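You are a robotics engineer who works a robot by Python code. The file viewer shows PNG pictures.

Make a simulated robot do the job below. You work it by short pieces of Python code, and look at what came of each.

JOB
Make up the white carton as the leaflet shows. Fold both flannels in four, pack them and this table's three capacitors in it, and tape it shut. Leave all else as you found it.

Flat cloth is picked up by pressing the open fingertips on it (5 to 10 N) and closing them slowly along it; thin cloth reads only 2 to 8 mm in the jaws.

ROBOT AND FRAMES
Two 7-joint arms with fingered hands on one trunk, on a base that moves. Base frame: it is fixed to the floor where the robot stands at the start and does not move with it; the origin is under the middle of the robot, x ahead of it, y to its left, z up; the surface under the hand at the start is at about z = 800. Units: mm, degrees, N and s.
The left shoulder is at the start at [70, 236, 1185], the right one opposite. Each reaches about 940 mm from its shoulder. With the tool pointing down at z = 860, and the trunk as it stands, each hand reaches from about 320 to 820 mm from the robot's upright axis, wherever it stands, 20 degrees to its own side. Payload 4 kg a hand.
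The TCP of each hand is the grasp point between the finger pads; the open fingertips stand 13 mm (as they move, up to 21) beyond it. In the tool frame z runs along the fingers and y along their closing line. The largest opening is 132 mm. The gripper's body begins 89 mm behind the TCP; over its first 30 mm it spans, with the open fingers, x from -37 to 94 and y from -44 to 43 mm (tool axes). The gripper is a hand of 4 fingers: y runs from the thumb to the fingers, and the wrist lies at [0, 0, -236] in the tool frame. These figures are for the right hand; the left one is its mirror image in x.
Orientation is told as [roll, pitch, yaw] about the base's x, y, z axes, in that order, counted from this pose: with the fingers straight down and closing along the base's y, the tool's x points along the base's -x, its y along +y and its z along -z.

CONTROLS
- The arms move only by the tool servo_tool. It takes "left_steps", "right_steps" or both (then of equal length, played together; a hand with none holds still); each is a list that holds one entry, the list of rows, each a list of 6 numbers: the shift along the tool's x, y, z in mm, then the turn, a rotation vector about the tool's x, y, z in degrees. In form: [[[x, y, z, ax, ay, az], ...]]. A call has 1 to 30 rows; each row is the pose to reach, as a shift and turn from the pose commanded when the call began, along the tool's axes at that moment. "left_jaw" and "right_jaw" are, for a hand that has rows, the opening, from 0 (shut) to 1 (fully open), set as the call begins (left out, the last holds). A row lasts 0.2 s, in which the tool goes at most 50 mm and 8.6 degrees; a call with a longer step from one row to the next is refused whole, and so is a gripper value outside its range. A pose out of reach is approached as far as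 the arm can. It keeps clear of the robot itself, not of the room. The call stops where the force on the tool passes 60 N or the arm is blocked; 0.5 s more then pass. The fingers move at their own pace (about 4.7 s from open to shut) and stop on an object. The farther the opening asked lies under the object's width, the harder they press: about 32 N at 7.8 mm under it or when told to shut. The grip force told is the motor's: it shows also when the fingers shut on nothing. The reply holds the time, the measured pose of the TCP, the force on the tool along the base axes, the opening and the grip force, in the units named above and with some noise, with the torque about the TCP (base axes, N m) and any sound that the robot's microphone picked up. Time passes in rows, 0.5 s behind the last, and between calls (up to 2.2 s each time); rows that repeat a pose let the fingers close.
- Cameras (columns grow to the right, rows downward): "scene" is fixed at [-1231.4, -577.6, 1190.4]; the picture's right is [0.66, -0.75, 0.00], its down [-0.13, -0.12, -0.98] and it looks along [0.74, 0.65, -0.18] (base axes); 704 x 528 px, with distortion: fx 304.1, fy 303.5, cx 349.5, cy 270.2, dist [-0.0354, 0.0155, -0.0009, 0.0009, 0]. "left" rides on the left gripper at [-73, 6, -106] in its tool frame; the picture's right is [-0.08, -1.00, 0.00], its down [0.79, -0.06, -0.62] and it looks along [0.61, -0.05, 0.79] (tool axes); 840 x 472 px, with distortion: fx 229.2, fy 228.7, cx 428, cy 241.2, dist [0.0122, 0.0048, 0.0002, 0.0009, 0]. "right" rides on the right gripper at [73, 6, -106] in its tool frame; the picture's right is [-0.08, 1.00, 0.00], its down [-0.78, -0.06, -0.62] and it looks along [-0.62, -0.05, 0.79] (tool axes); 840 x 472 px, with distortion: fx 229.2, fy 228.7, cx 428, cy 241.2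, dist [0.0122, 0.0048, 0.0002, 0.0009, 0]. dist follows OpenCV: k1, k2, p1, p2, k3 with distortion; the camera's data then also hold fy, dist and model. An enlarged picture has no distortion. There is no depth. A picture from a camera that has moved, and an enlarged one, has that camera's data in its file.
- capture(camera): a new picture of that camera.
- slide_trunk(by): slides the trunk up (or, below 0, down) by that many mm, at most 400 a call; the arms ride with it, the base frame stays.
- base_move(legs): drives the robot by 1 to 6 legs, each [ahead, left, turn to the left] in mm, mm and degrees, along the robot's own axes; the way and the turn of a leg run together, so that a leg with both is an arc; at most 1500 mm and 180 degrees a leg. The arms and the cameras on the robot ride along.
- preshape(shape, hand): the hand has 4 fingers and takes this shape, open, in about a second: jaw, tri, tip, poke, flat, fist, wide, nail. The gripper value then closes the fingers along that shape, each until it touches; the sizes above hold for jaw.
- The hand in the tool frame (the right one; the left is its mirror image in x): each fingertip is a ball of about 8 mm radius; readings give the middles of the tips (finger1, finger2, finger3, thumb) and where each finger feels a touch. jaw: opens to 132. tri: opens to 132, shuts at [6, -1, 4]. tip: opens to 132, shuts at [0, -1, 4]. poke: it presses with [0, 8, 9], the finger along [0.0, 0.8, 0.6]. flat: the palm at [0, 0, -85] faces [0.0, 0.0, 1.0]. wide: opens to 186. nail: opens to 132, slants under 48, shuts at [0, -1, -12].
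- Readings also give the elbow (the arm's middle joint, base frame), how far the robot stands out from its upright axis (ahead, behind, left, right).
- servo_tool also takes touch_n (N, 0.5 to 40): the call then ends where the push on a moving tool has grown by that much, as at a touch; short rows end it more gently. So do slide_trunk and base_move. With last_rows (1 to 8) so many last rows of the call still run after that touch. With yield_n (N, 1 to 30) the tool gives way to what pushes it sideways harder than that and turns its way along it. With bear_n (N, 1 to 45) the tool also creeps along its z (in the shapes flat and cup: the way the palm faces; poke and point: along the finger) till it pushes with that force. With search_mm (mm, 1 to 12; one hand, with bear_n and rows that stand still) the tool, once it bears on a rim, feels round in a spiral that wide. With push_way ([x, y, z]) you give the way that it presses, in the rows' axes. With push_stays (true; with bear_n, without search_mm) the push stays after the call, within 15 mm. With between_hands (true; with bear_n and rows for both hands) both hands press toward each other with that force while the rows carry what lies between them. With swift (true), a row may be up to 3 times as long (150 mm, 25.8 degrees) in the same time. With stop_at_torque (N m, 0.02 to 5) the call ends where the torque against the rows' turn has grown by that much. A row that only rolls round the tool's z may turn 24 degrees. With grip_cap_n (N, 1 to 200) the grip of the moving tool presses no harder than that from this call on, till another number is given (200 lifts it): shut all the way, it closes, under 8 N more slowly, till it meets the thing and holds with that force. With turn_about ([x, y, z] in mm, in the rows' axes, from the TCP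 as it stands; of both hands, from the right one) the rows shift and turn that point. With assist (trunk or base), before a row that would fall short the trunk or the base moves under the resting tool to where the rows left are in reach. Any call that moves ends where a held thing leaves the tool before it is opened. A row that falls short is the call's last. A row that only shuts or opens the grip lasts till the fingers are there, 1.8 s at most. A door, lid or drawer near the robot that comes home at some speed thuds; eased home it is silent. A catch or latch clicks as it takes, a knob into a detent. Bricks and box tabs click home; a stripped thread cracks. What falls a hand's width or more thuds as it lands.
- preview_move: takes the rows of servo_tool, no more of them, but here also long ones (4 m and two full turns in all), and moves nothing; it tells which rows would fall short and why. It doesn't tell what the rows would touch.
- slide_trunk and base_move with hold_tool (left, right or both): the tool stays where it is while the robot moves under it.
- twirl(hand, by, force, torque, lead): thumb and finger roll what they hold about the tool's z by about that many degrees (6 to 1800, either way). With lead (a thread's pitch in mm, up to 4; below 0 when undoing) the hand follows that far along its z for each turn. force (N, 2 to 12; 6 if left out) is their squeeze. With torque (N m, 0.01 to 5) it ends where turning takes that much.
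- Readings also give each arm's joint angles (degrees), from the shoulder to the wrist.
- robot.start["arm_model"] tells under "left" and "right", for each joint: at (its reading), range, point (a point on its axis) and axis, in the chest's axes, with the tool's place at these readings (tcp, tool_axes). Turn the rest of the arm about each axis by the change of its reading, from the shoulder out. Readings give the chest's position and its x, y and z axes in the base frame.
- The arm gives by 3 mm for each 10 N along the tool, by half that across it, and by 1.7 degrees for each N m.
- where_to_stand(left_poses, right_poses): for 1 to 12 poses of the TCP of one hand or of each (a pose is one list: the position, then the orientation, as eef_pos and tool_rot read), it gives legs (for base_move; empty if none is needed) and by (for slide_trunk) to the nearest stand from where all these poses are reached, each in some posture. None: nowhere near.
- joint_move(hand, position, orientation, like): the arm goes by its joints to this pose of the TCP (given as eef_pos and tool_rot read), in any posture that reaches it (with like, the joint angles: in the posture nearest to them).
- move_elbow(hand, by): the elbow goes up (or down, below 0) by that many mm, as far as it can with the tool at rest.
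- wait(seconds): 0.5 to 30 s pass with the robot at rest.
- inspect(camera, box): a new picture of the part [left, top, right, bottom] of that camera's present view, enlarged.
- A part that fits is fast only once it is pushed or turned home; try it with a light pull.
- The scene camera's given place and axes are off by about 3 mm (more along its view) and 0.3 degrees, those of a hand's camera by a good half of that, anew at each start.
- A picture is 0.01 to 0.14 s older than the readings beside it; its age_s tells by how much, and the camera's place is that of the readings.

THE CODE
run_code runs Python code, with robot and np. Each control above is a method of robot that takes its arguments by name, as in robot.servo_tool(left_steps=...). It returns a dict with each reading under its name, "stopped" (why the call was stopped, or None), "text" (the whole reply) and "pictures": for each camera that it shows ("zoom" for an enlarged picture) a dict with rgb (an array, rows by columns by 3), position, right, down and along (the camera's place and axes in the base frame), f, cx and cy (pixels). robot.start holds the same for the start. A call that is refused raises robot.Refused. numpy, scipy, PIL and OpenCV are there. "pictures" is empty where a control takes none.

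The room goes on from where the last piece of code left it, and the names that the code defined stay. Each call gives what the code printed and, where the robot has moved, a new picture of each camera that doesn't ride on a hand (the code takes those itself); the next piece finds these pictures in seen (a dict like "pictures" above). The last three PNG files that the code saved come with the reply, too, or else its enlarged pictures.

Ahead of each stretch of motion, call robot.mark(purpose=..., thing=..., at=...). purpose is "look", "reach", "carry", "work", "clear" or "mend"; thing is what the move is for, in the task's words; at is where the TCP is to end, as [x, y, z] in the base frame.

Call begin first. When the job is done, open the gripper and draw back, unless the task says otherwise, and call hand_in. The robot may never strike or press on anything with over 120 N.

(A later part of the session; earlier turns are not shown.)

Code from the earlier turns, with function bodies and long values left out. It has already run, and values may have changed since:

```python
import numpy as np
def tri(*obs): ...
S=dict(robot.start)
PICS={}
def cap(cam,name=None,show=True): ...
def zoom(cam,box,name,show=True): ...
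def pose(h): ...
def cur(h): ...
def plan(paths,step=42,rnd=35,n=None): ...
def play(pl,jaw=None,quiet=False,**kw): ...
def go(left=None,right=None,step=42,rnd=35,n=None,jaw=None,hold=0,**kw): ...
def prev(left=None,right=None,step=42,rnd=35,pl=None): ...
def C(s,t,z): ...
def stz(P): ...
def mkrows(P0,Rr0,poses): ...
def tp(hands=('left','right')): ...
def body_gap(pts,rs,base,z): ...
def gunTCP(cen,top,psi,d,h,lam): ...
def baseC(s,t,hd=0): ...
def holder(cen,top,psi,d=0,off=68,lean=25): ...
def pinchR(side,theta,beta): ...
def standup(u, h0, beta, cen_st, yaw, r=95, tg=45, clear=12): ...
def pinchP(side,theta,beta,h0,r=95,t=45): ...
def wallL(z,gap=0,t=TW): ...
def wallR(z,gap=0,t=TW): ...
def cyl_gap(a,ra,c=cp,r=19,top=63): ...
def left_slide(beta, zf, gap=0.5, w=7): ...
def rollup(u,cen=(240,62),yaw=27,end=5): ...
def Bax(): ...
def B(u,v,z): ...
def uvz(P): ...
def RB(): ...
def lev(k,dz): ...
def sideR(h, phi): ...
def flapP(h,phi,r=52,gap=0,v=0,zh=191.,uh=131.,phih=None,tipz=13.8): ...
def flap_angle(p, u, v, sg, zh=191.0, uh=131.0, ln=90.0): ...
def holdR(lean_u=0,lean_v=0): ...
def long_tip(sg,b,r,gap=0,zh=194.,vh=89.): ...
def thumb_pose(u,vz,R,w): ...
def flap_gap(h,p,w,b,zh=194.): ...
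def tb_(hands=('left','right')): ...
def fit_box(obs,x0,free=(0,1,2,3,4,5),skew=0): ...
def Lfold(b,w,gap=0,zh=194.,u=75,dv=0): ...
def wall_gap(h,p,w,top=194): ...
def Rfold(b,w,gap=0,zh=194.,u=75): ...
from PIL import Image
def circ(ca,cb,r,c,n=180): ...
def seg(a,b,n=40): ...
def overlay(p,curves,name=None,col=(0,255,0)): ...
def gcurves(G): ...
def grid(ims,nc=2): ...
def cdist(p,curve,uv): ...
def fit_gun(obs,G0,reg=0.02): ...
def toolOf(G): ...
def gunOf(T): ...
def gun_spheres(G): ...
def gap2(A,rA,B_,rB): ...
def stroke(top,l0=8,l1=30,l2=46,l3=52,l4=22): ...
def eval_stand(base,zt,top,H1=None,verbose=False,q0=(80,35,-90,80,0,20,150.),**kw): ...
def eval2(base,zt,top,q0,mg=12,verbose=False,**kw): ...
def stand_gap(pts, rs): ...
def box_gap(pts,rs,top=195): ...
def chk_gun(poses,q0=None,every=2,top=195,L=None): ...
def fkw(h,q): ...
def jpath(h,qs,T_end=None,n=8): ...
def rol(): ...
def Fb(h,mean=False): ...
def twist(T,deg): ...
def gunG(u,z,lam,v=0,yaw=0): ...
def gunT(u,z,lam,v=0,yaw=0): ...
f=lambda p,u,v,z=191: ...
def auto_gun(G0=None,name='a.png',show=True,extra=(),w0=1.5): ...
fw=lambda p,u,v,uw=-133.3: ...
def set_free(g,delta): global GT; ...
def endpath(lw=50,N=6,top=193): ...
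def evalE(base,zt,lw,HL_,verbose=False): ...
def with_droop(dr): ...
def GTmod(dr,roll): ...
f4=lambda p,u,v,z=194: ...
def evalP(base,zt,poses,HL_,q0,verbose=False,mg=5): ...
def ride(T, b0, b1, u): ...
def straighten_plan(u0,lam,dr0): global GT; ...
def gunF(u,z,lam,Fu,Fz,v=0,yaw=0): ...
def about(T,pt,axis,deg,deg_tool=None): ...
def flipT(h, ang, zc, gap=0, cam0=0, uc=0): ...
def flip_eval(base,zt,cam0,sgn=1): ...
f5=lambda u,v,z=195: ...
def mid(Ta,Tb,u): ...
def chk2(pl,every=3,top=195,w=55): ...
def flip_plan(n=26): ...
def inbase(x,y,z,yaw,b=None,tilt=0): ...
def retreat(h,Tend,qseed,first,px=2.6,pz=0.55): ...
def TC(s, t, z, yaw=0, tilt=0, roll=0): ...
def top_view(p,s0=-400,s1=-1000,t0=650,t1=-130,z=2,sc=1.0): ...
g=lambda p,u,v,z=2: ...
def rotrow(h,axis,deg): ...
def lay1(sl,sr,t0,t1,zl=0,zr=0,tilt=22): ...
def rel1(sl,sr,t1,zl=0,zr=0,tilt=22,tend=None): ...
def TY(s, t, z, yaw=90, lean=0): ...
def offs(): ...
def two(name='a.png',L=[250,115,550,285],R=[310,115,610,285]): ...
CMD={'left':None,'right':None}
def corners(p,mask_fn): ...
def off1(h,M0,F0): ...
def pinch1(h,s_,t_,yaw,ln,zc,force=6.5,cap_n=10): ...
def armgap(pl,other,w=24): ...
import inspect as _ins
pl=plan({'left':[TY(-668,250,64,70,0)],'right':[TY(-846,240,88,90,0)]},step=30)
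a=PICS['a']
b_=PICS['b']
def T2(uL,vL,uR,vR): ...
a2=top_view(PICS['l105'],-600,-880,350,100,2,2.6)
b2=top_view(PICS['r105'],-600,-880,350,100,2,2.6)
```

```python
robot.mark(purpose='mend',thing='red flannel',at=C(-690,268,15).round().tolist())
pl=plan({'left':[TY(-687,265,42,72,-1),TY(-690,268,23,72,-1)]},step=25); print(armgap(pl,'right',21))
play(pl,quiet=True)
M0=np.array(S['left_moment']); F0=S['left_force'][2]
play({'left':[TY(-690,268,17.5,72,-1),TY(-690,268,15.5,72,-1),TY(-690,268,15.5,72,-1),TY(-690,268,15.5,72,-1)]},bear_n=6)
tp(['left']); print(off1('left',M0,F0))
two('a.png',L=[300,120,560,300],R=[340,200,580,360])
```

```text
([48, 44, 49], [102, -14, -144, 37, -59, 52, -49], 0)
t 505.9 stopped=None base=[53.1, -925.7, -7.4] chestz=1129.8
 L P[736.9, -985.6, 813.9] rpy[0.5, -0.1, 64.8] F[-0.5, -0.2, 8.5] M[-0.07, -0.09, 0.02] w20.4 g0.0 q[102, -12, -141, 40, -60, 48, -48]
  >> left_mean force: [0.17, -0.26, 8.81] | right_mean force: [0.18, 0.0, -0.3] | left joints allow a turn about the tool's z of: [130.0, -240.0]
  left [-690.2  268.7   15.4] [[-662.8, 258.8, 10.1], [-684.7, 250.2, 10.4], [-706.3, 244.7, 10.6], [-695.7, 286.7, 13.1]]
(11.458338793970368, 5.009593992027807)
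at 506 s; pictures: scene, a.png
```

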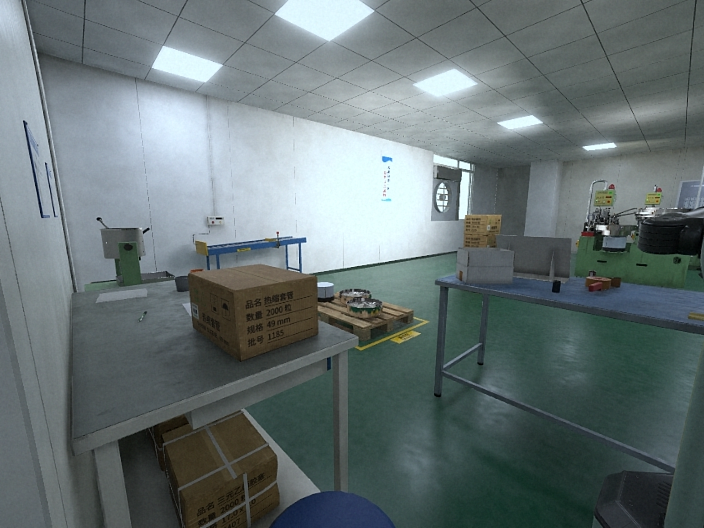

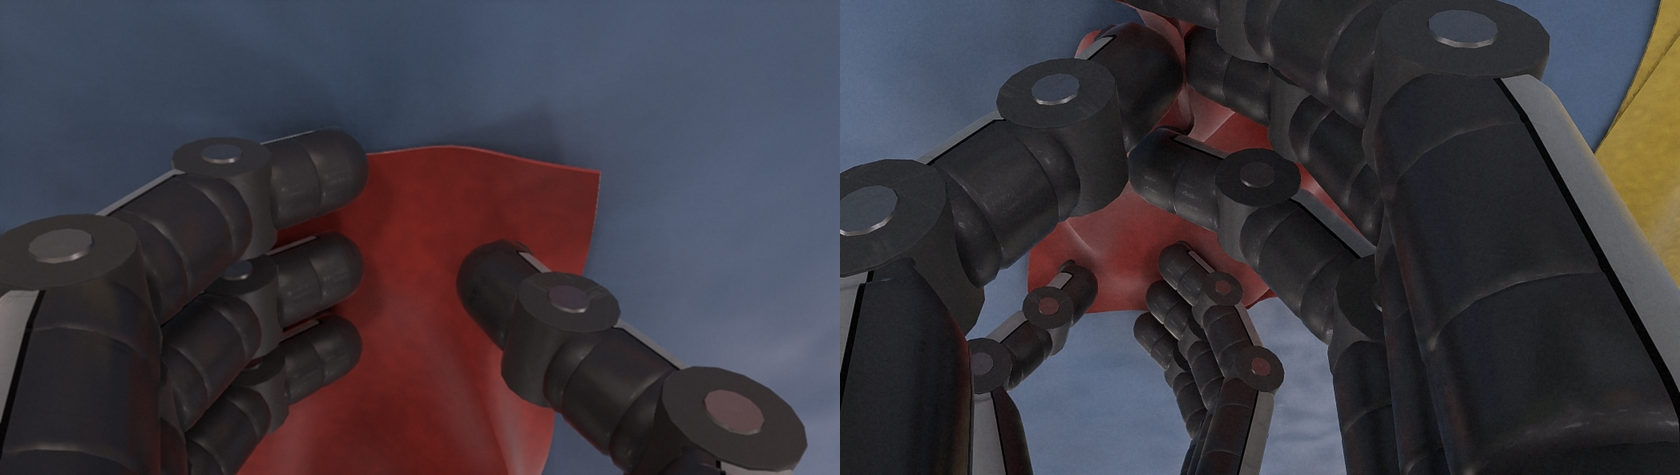

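```python
s2,t2,z2=stz(pose('left')[0])
r=play({'left':[TY(s2,t2,z2-0.5,72,-0.4)]*7},jaw={'left':0},bear_n=6.5,grip_cap_n=12); tp(['left'])
go(left=[TY(-682,258,50,80,0)],step=20)
two('a.png',L=[300,120,560,300],R=[340,150,580,360])
```

```text
t 507.8 stopped=None base=[53.1, -925.7, -7.4] chestz=1129.7
 L P[737.1, -985.3, 815.0] rpy[0.7, -0.1, 64.8] F[0.7, -0.3, 4.5] M[0.02, 0.01, 0.01] w0.0 g12.1 q[103, -12, -142, 40, -60, 48, -48]
  >> left_mean force: [0.25, -0.13, 6.83] | right_mean force: [0.09, 0.06, -0.22] | left joints allow a turn about the tool's z of: [130.0, -240.0]
  left [-689.9  268.8   16.5] [[-669.3, 278.5, 14.4], [-688.0, 261.1, 10.8], [-712.7, 265.6, 13.9], [-693.3, 276.6, 12.0]]
t 509.1 stopped=None base=[53.1, -925.7, -7.4] chestz=1129.7
 L P[725.5, -975.4, 845.8] rpy[0.2, 0.0, 72.5] F[-0.1, 0.3, -0.2] M[-0.06, -0.03, 0.01] w0.0 g12.0 q[107, -7, -133, 48, -65, 42, -42]
  >> left joints allow a turn about the tool's z of: [140.0, -230.0]
at 509 s; pictures: scene, a.png
```

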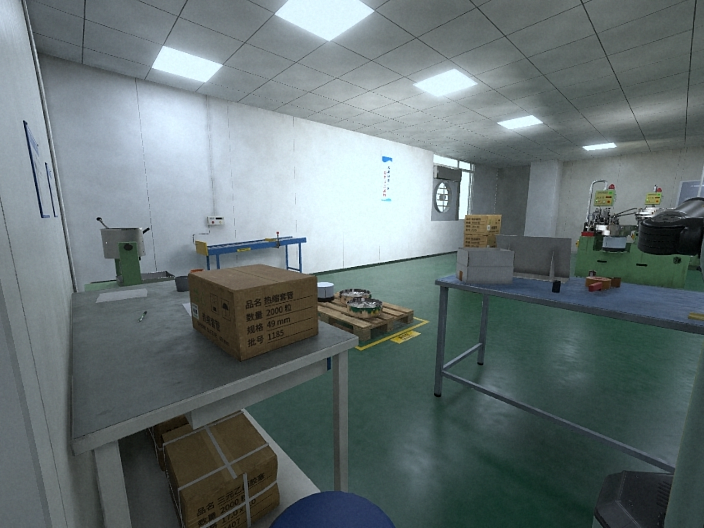

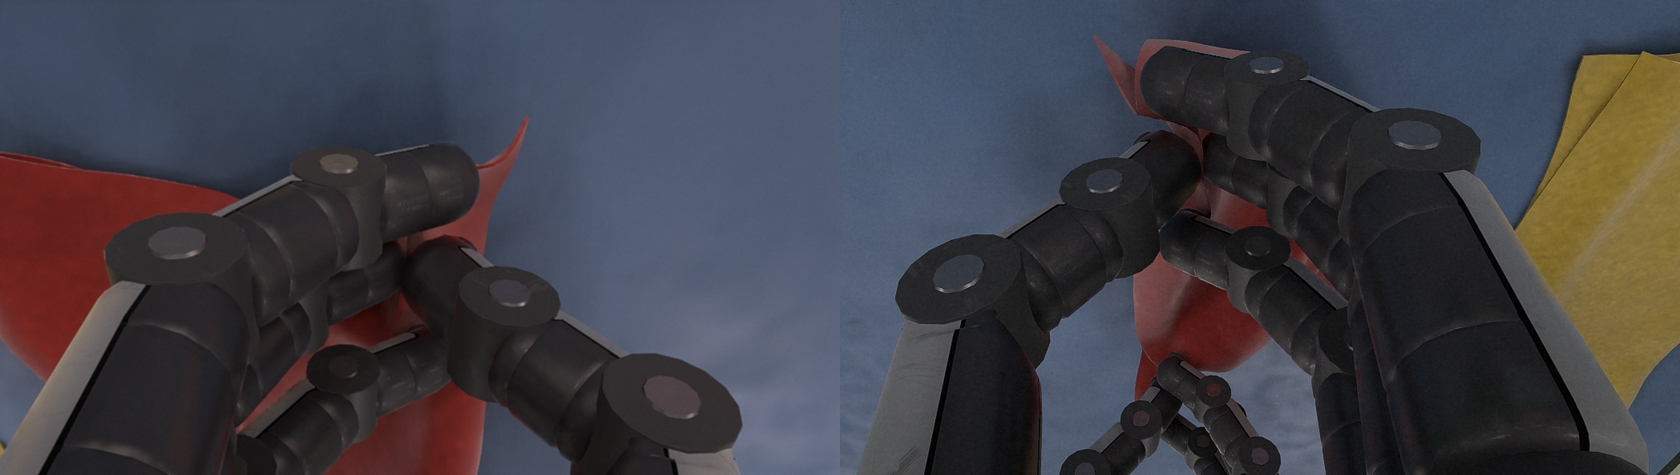

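```python
robot.mark(purpose='mend',thing='red flannel',at=C(-645,245,245).round().tolist())
pl=plan({'left':[TY(-664,250,115,88,0),TY(-648,245,245,90,0)],'right':[TY(-840,243,135,90,0),TY(-830,245,245,90,0)]},step=32)
print([round(float(np.linalg.norm(a_[0]-b__[0]))) for a_,b__ in zip(pl['left'],pl['right'])])
play(pl)
two('a.png',L=[280,60,560,360],R=[300,60,580,360])
```

```text
[170, 173, 176, 178, 179, 179, 181, 182, 182]
t 512.0 stopped=None base=[53.1, -925.7, -7.4] chestz=1128.8
 L P[718.4, -943.4, 1020.8] rpy[0.2, 0.3, 82.2] F[-0.2, -0.2, -0.4] M[0.02, -0.03, 0.01] w0.0 g12.1 q[128, -7, -144, 53, -64, 64, -34]
 R P[696.2, -1121.2, 1036.1] rpy[0.1, 0.3, 82.6] F[0.0, -0.1, -0.2] M[0.01, 0.0, -0.01] w0.0 g12.3 q[128, -4, -144, 51, -73, 63, -44]
  >> left hand out of reach, approached as far as the arm can: row 8 (row 8: the arm would meet the other arm; short by 10.0 mm and 0.0 degrees) | left joints allow a turn about the tool's z of: [140.0, 0.0] | right joints allow a turn about the tool's z of: [0.0, -130.0]
at 513 s; pictures: scene, a.png
```

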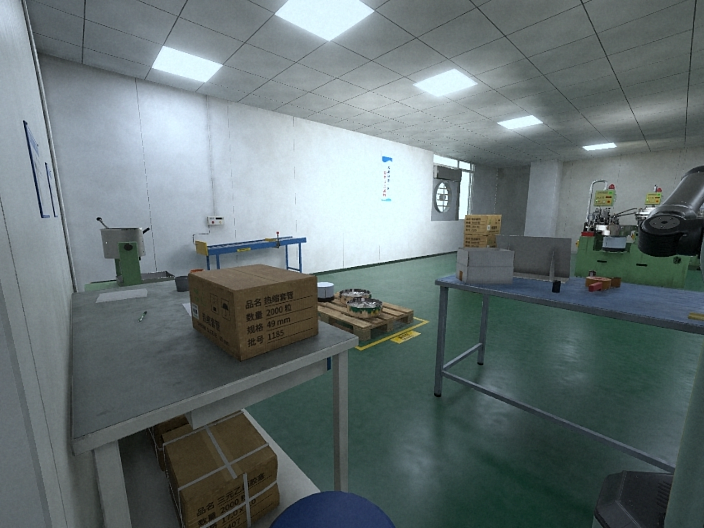

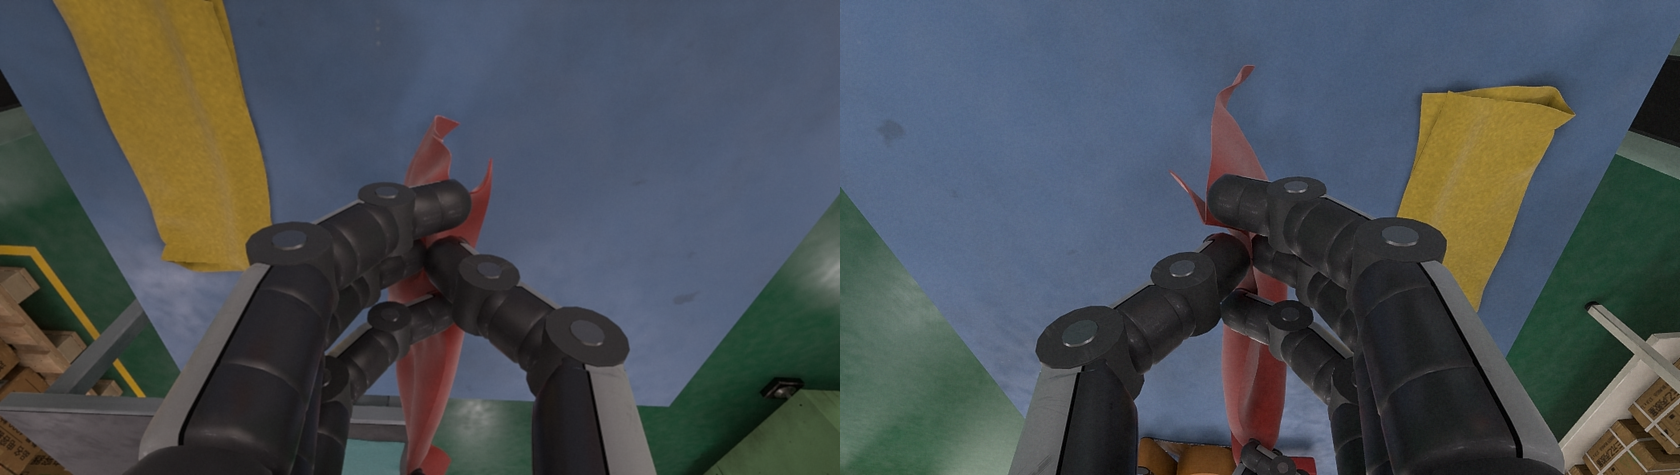

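```python
CMD['left']=None; CMD['right']=None
def both(pts,sl=-648,sr=-832): 
    return {'left':[TY(sl,t_,z_,90,ln) for t_,z_,ln in pts],'right':[TY(sr,t_,z_,90,ln) for t_,z_,ln in pts]}
pts=[(236,208,0),(190,160,0),(122,96,0)]
pl=plan(both(pts),step=24); print(len(pl['left']))
r=robot.preview_move(left_steps=[mkrows(*cur('left'),pl['left'])],right_steps=[mkrows(*cur('right'),pl['right'])]); print(r['text'])
```

```text
10
every row is in reach
left fingertips at the last pose, as now bent (base frame): [[603.0, -902.0, 892.0], [588.0, -924.0, 887.0], [598.0, -948.0, 892.0], [604.0, -926.0, 891.0]]
right fingertips at the last pose, as now bent (base frame): [[572.0, -1130.0, 892.0], [563.0, -1106.0, 887.0], [579.0, -1085.0, 892.0], [580.0, -1108.0, 891.0]]
at 513 s; pictures: scene
```

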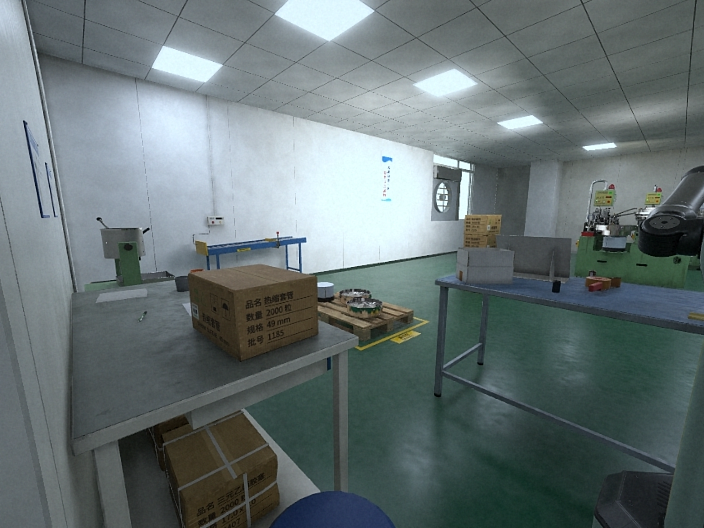

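```python
robot.mark(purpose='work',thing='red flannel',at=C(-648,116,96).round().tolist())
pts=[(228,206,0),(182,165,0),(116,96,0)]
pl=plan(both(pts),step=24); play(pl)
l=cap('left','l106',False); r_=cap('right','r106',False)
two('a.png',L=[300,90,660,360],R=[200,90,560,360])
a2=top_view(l,-570,-900,330,50,2,2.2); b2=top_view(r_,-570,-900,330,50,2,2.2)
Image.fromarray(grid([a2,b2])).save('tv.png')
```

```text
t 516.5 stopped=None base=[53.1, -925.7, -7.4] chestz=1128.8
 L P[591.3, -923.4, 895.0] rpy[0.1, -0.2, 82.8] F[0.0, 0.1, -0.1] M[-0.02, -0.01, 0.01] w0.0 g12.1 q[123, 14, -123, 98, -62, 28, -8]
 R P[566.8, -1107.2, 894.1] rpy[-0.2, -0.3, 82.6] F[0.2, 0.1, -0.1] M[-0.01, 0.04, 0.0] w0.0 g12.2 q[122, 22, -120, 101, -67, 25, -14]
  >> left joints allow a turn about the tool's z of: [170.0, -180.0] | right joints allow a turn about the tool's z of: [190.0, -170.0]
at 516 s; pictures: scene, a.png, tv.png
```

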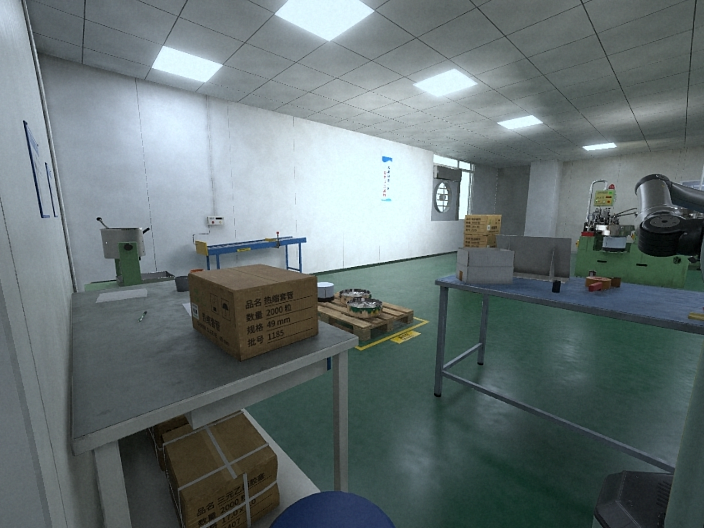

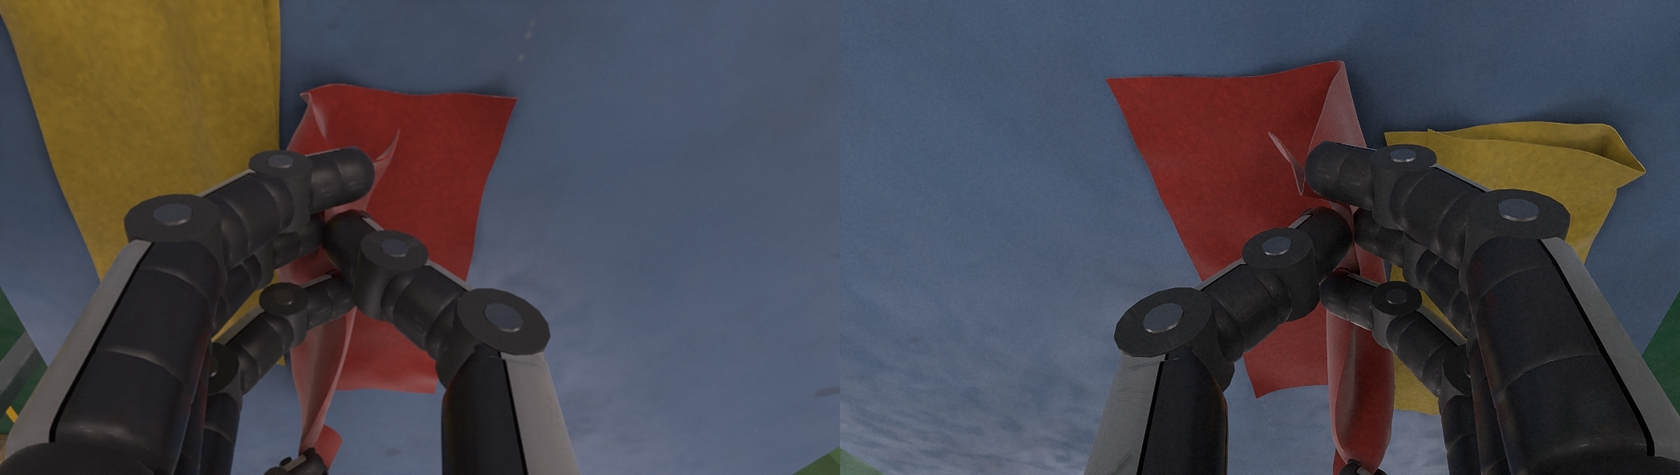

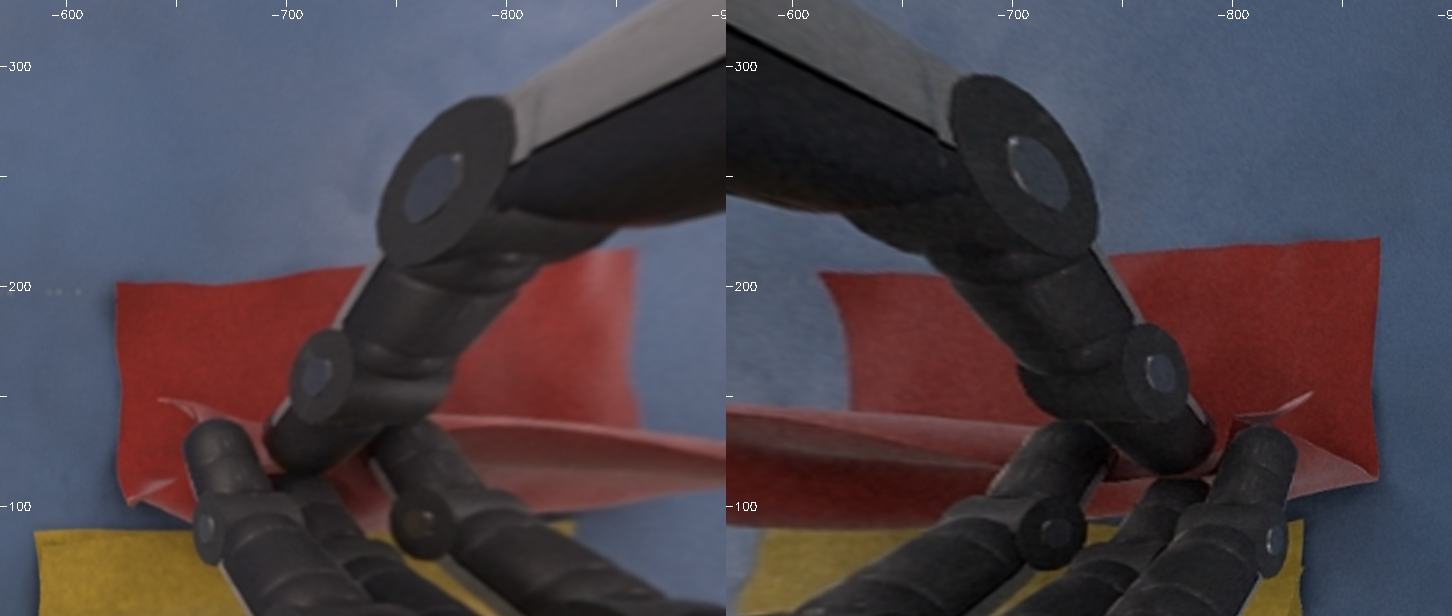

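```python
robot.mark(purpose='work',thing='red flannel',at=C(-651,166,48).round().tolist())
pl=plan({'left':[TY(-650,140,74,93,0),TY(-651,166,48,94,0)],'right':[TY(-834,149,76,93,0),TY(-837,180,48,94,0)]},step=16); play(pl)
l=cap('left','l107',False); r_=cap('right','r107',False)
two('a.png',L=[260,90,620,360],R=[240,90,600,360])
a2=top_view(l,-570,-900,300,20,2,2.2); b2=top_view(r_,-570,-900,300,20,2,2.2)
Image.fromarray(grid([a2,b2])).save('tv.png')
```

```text
t 518.4 stopped=None base=[53.1, -925.7, -7.4] chestz=1129.3
 L P[640.9, -933.2, 845.7] rpy[0.0, -0.4, 86.6] F[-0.1, 0.2, 0.2] M[-0.05, -0.03, 0.02] w0.0 g11.3 q[116, 9, -127, 85, -60, 28, -11]
 R P[629.8, -1119.5, 846.1] rpy[0.0, 0.1, 86.4] F[-0.2, 0.0, -0.1] M[0.01, -0.02, 0.0] w0.0 g12.0 q[115, 15, -127, 85, -62, 26, -26]
  >> left joints allow a turn about the tool's z of: [170.0, -190.0] | right joints allow a turn about the tool's z of: [200.0, -150.0]
at 518 s; pictures: scene, a.png, tv.png
```

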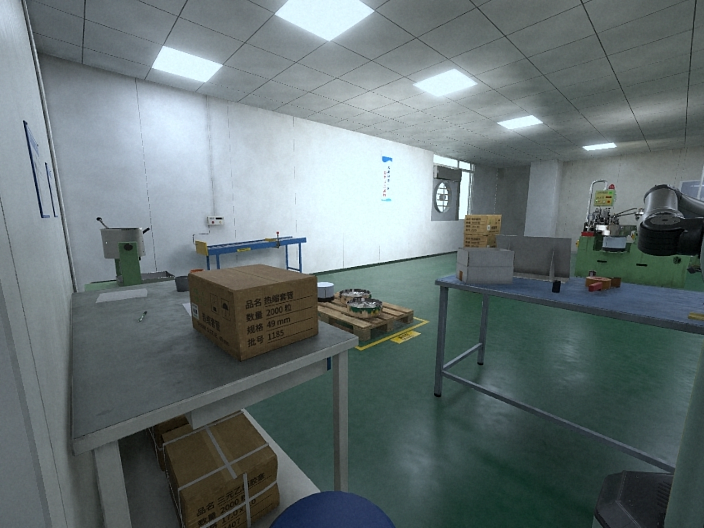

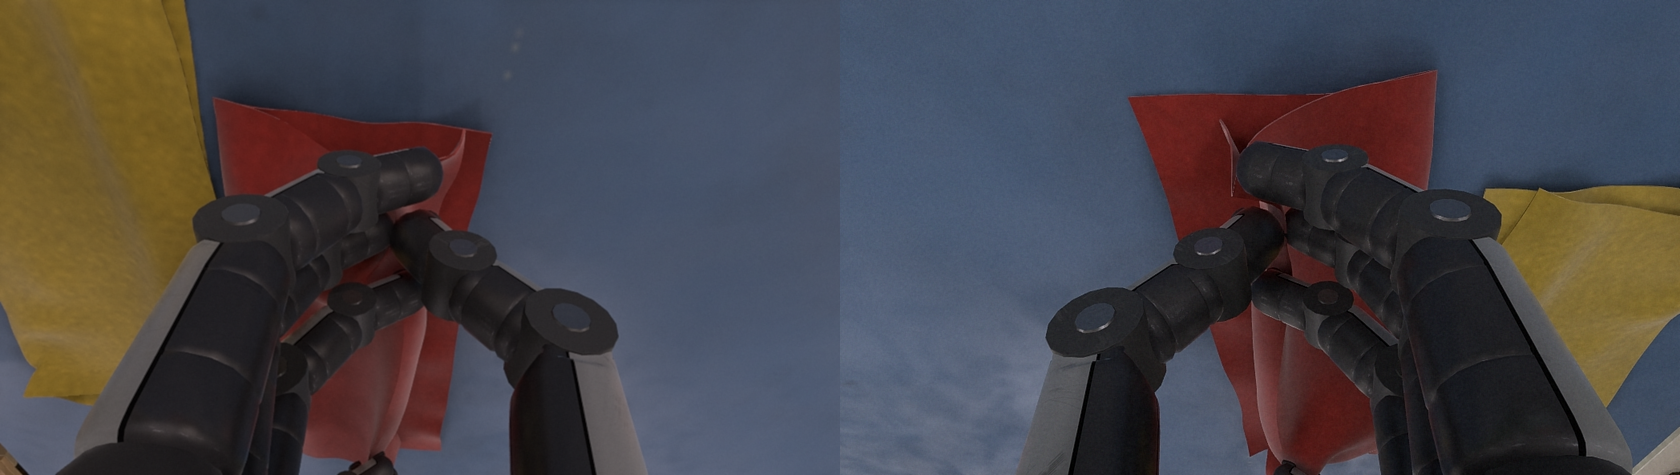

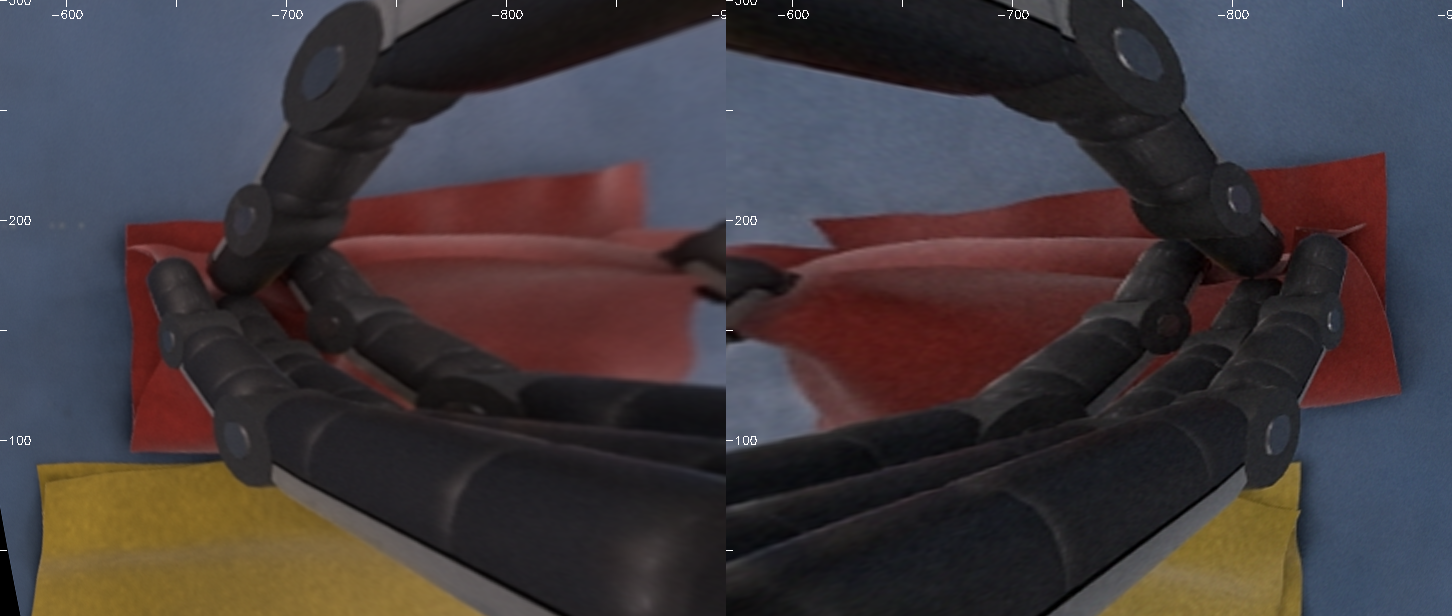

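```python
robot.mark(purpose='work',thing='red flannel',at=C(-655,60,66).round().tolist())
pl=plan({'left':[TY(-653,125,74,96,0),TY(-656,60,66,97,0)],'right':[TY(-838,154,75,96,0),TY(-842,92,66,97,0)]},step=22); play(pl)
l=cap('left','l108',False); r_=cap('right','r108',False)
two('a.png',L=[300,60,720,360],R=[140,60,560,360])
a2=top_view(l,-570,-900,300,20,2,2.2); b2=top_view(r_,-570,-900,300,20,2,2.2)
Image.fromarray(grid([a2,b2])).save('tv.png')
```

```text
t 520.3 stopped=None base=[53.1, -925.7, -7.4] chestz=1129.5
 L P[534.1, -924.8, 864.7] rpy[0.1, -0.2, 89.7] F[0.2, 0.0, -0.1] M[-0.02, 0.02, 0.01] w0.0 g11.9 q[120, 17, -119, 110, -62, 21, 8]
 R P[541.9, -1113.3, 864.2] rpy[-0.2, 0.0, 89.7] F[0.2, 0.2, -0.1] M[-0.02, 0.04, -0.01] w0.0 g12.2 q[120, 24, -122, 107, -64, 20, -17]
  >> left joints allow a turn about the tool's z of: [190.0, -170.0] | right joints allow a turn about the tool's z of: [190.0, -160.0]
at 521 s; pictures: scene, a.png, tv.png
```

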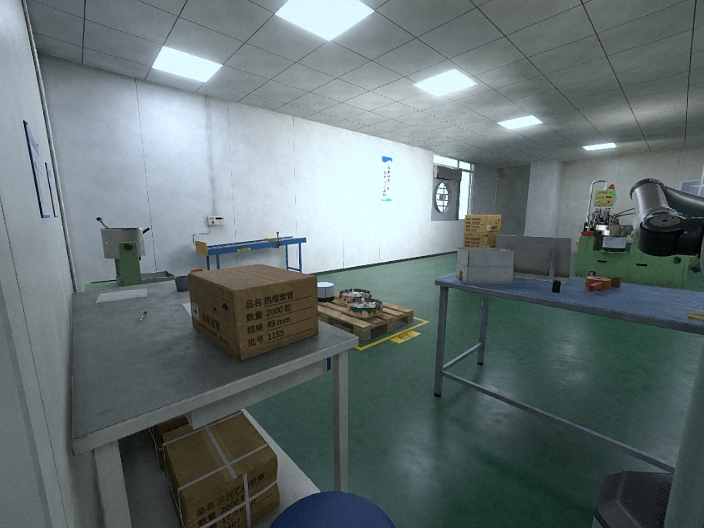

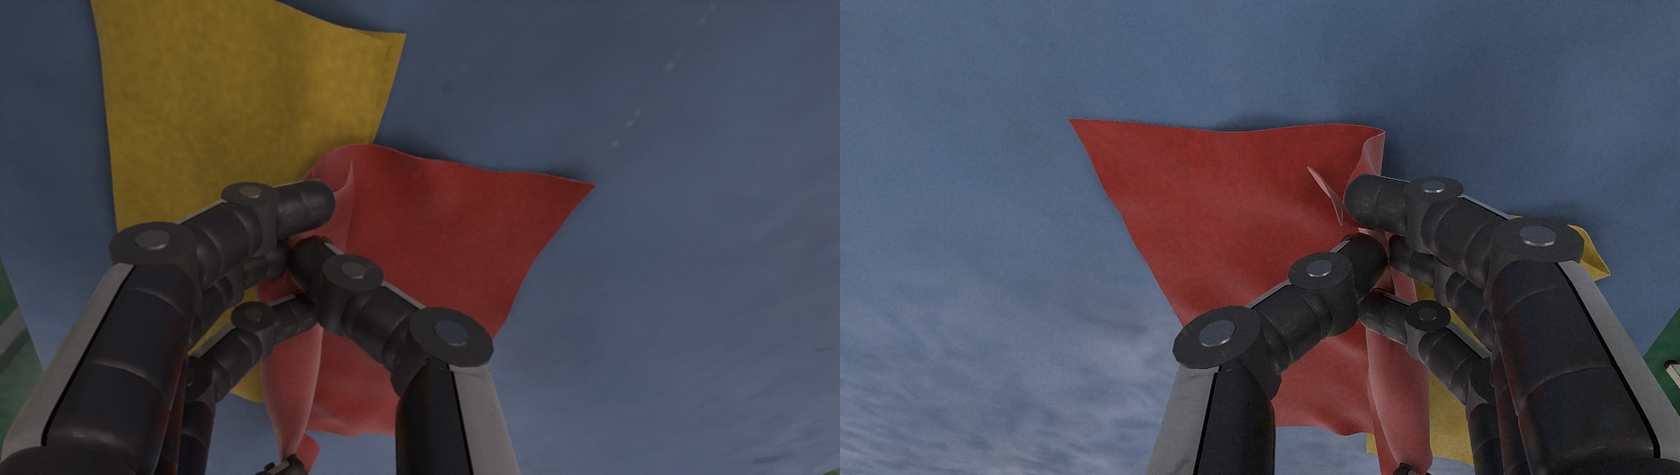

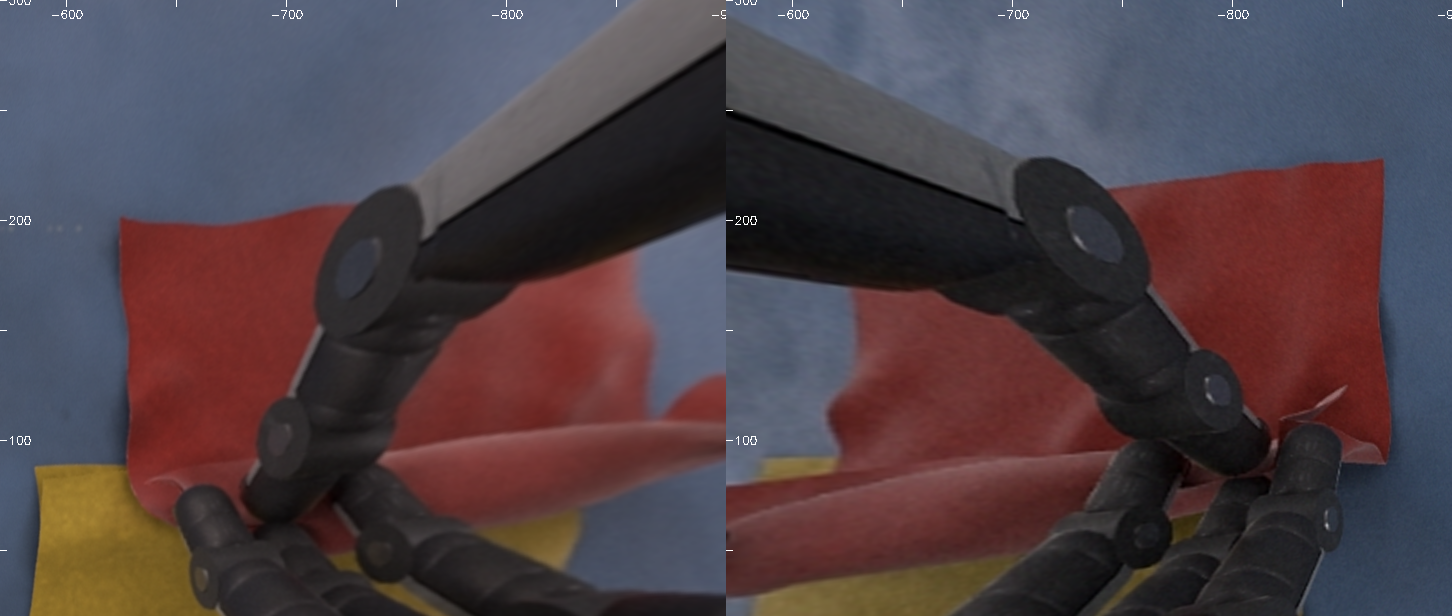

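```python
robot.mark(purpose='work',thing='red flannel',at=C(-653,152,30).round().tolist())
pl=plan({'left':[TY(-655,95,66,97,0),TY(-654,128,52,96,0),TY(-653,152,31,96,0)],'right':[TY(-842,123,67,97,0),TY(-841,153,53,96,0),TY(-841,176,32,96,0)]},step=18); play(pl)
l=cap('left','l109',False); r_=cap('right','r109',False)
two('a.png',L=[200,80,600,350],R=[260,80,660,350])
a2=top_view(l,-570,-900,300,20,2,2.2); b2=top_view(r_,-570,-900,300,20,2,2.2)
Image.fromarray(grid([a2,b2])).save('tv.png')
```

```text
t 522.7 stopped=None base=[53.1, -925.7, -7.4] chestz=1128.8
 L P[626.4, -933.3, 829.2] rpy[-0.3, -0.1, 89.1] F[-0.2, 0.0, -0.1] M[-0.02, -0.04, 0.01] w0.0 g11.8 q[115, 10, -126, 89, -59, 24, -6]
 R P[625.6, -1123.6, 830.0] rpy[0.2, -0.1, 88.7] F[-0.2, 0.0, -0.1] M[0.02, -0.02, 0.0] w0.0 g12.0 q[114, 16, -127, 86, -61, 25, -28]
  >> left joints allow a turn about the tool's z of: [180.0, -190.0] | right joints allow a turn about the tool's z of: [210.0, -150.0]
at 523 s; pictures: scene, a.png, tv.png
```

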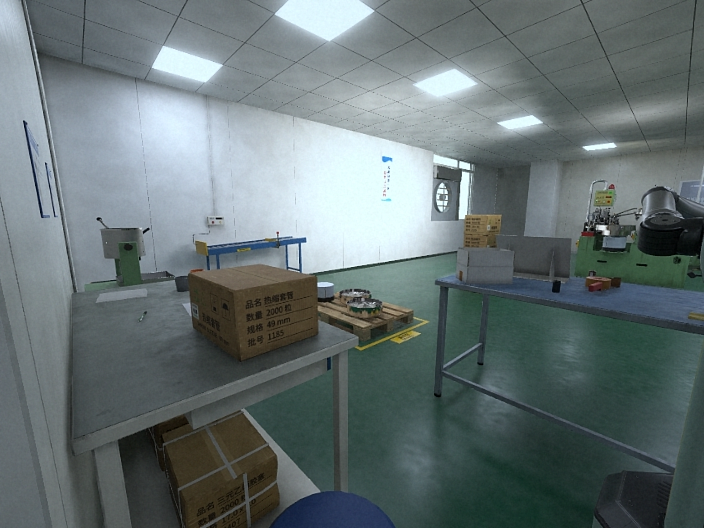

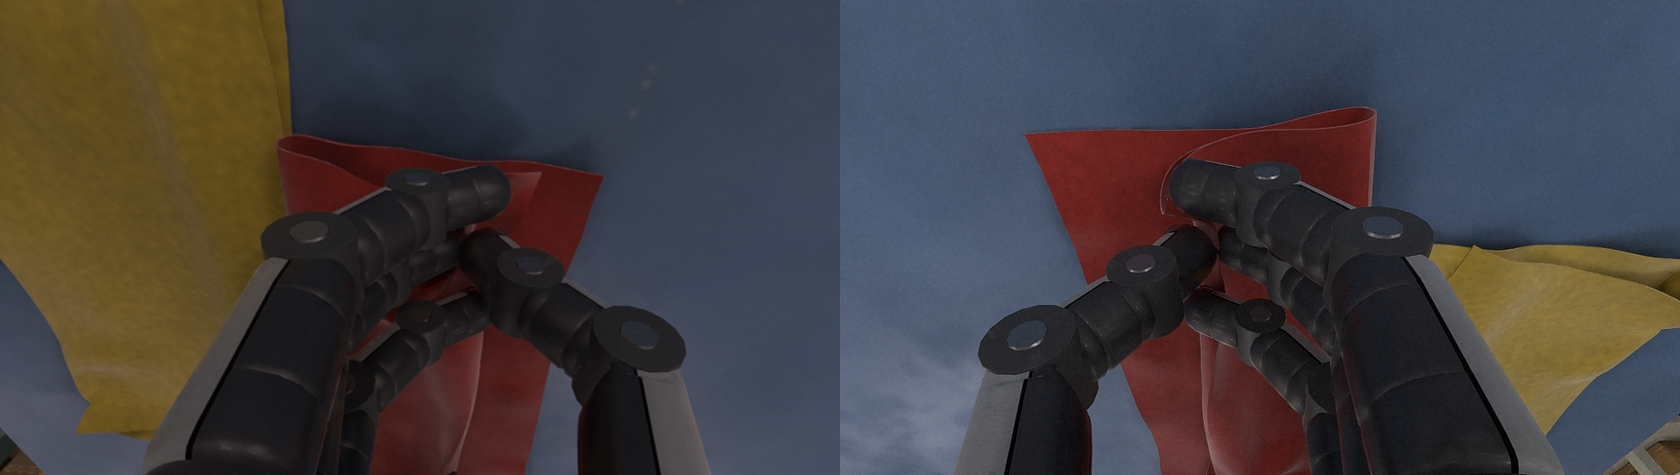

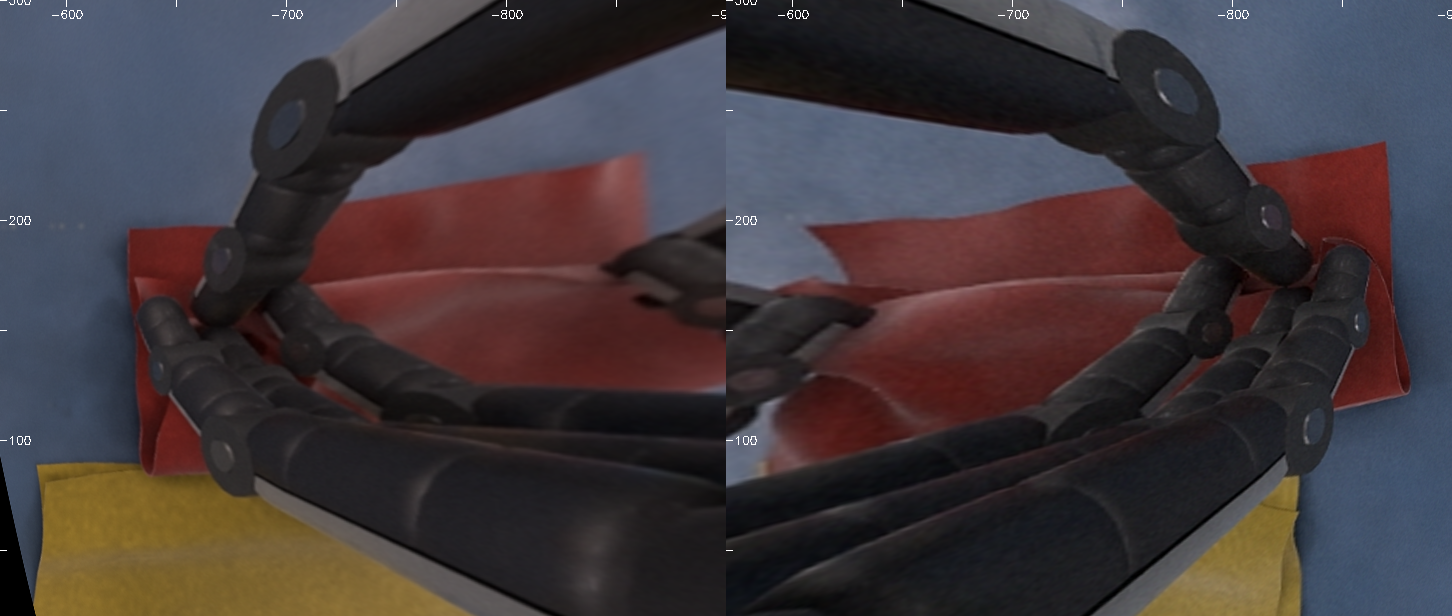

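```python
a=zoom('left',[370,140,520,240],'a',False); b_=zoom('right',[380,140,530,240],'b',False)
c=zoom('left',[340,290,490,400],'c',False); d=zoom('right',[380,290,530,400],'d',False)
Image.fromarray(np.vstack([grid([a['rgb'],b_['rgb']]),grid([c['rgb'],d['rgb']])])).save('a.png')
```

```text
at 523 s; pictures: a.png
```

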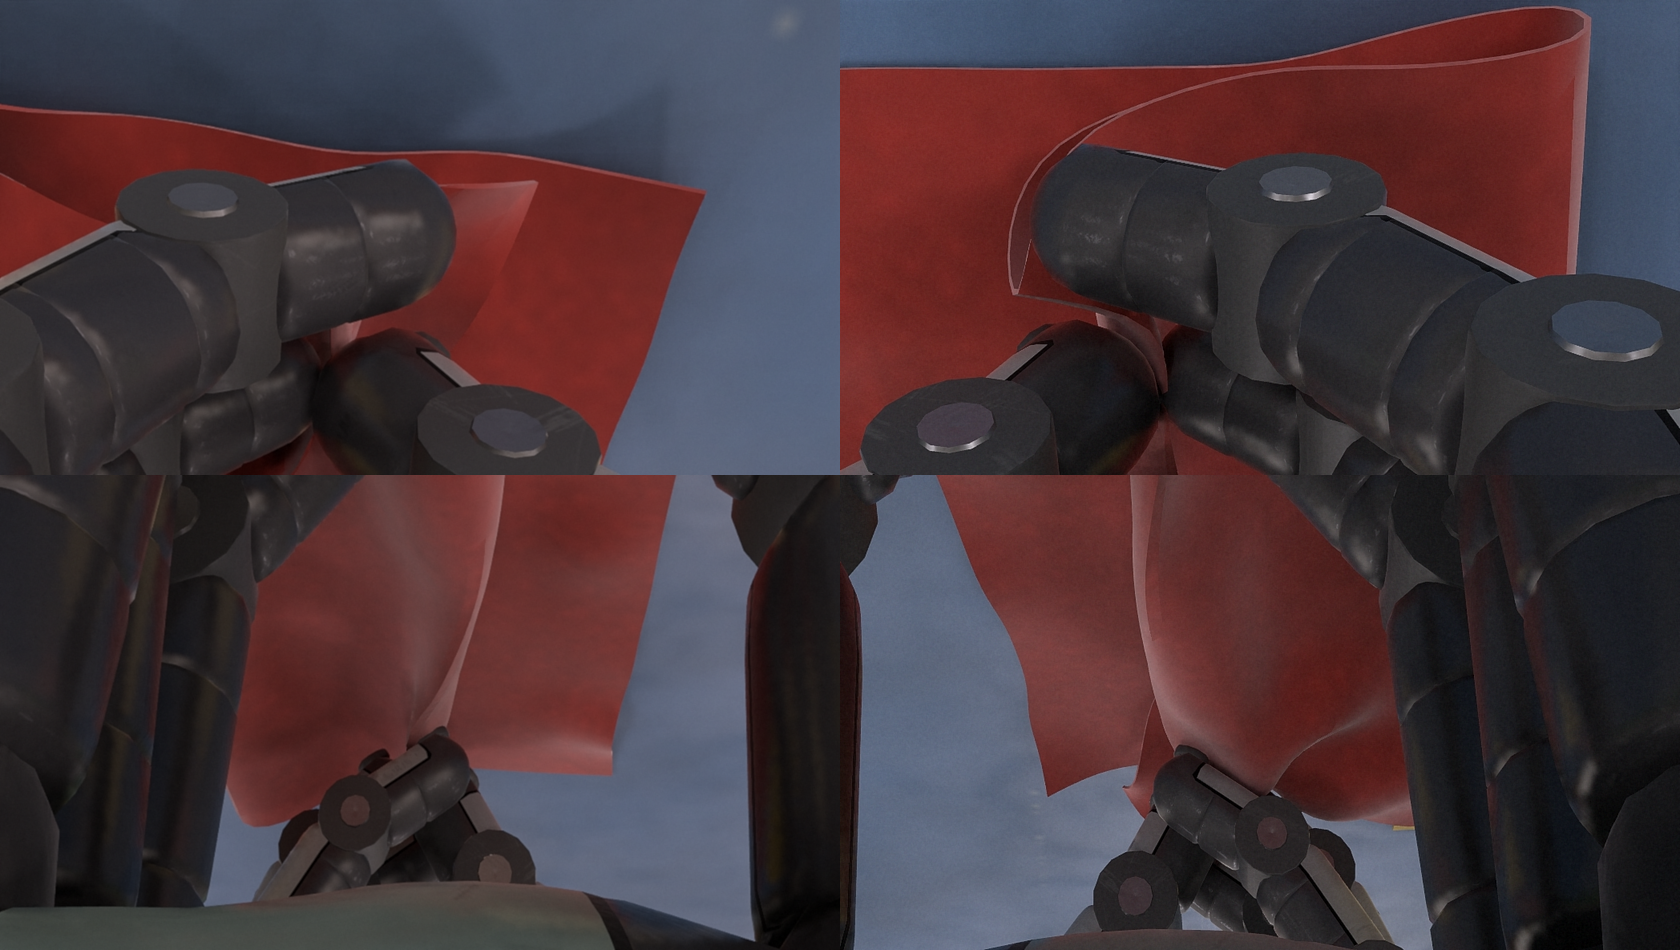

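```python
robot.mark(purpose='mend',thing='red flannel',at=C(-653,150,52).round().tolist())
pl=plan({'left':[TY(-653,143,48,97,14),TY(-652,150,52,98,32)],'right':[TY(-841,172,50,97,14),TY(-840,181,54,98,32)]},step=25); print(len(pl['left'])); play(pl)
a=zoom('left',[340,120,560,260],'a',False); b_=zoom('right',[320,120,540,260],'b',False)
c=zoom('left',[340,270,520,400],'c',False); d=zoom('right',[350,270,530,400],'d',False)
Image.fromarray(np.vstack([grid([a['rgb'],b_['rgb']]),grid([c['rgb'],d['rgb']])])).save('a.png')
```

```text
10
t 525.6 stopped=None base=[53.1, -925.7, -7.4] chestz=1128.9
 L P[624.4, -932.3, 851.0] rpy[-32.0, -0.1, 90.6] F[0.1, -0.3, -0.2] M[0.02, 0.0, 0.04] w0.0 g11.8 q[120, 10, -126, 114, -61, -15, 19]
 R P[630.4, -1123.1, 852.3] rpy[-32.1, 0.0, 90.6] F[0.0, -0.1, 0.1] M[0.02, 0.02, 0.01] w0.0 g12.3 q[117, 29, -126, 116, -52, -19, -16]
  >> left joints allow a turn about the tool's z of: [200.0, -160.0] | right joints allow a turn about the tool's z of: [200.0, -160.0]
at 526 s; pictures: scene, a.png
```

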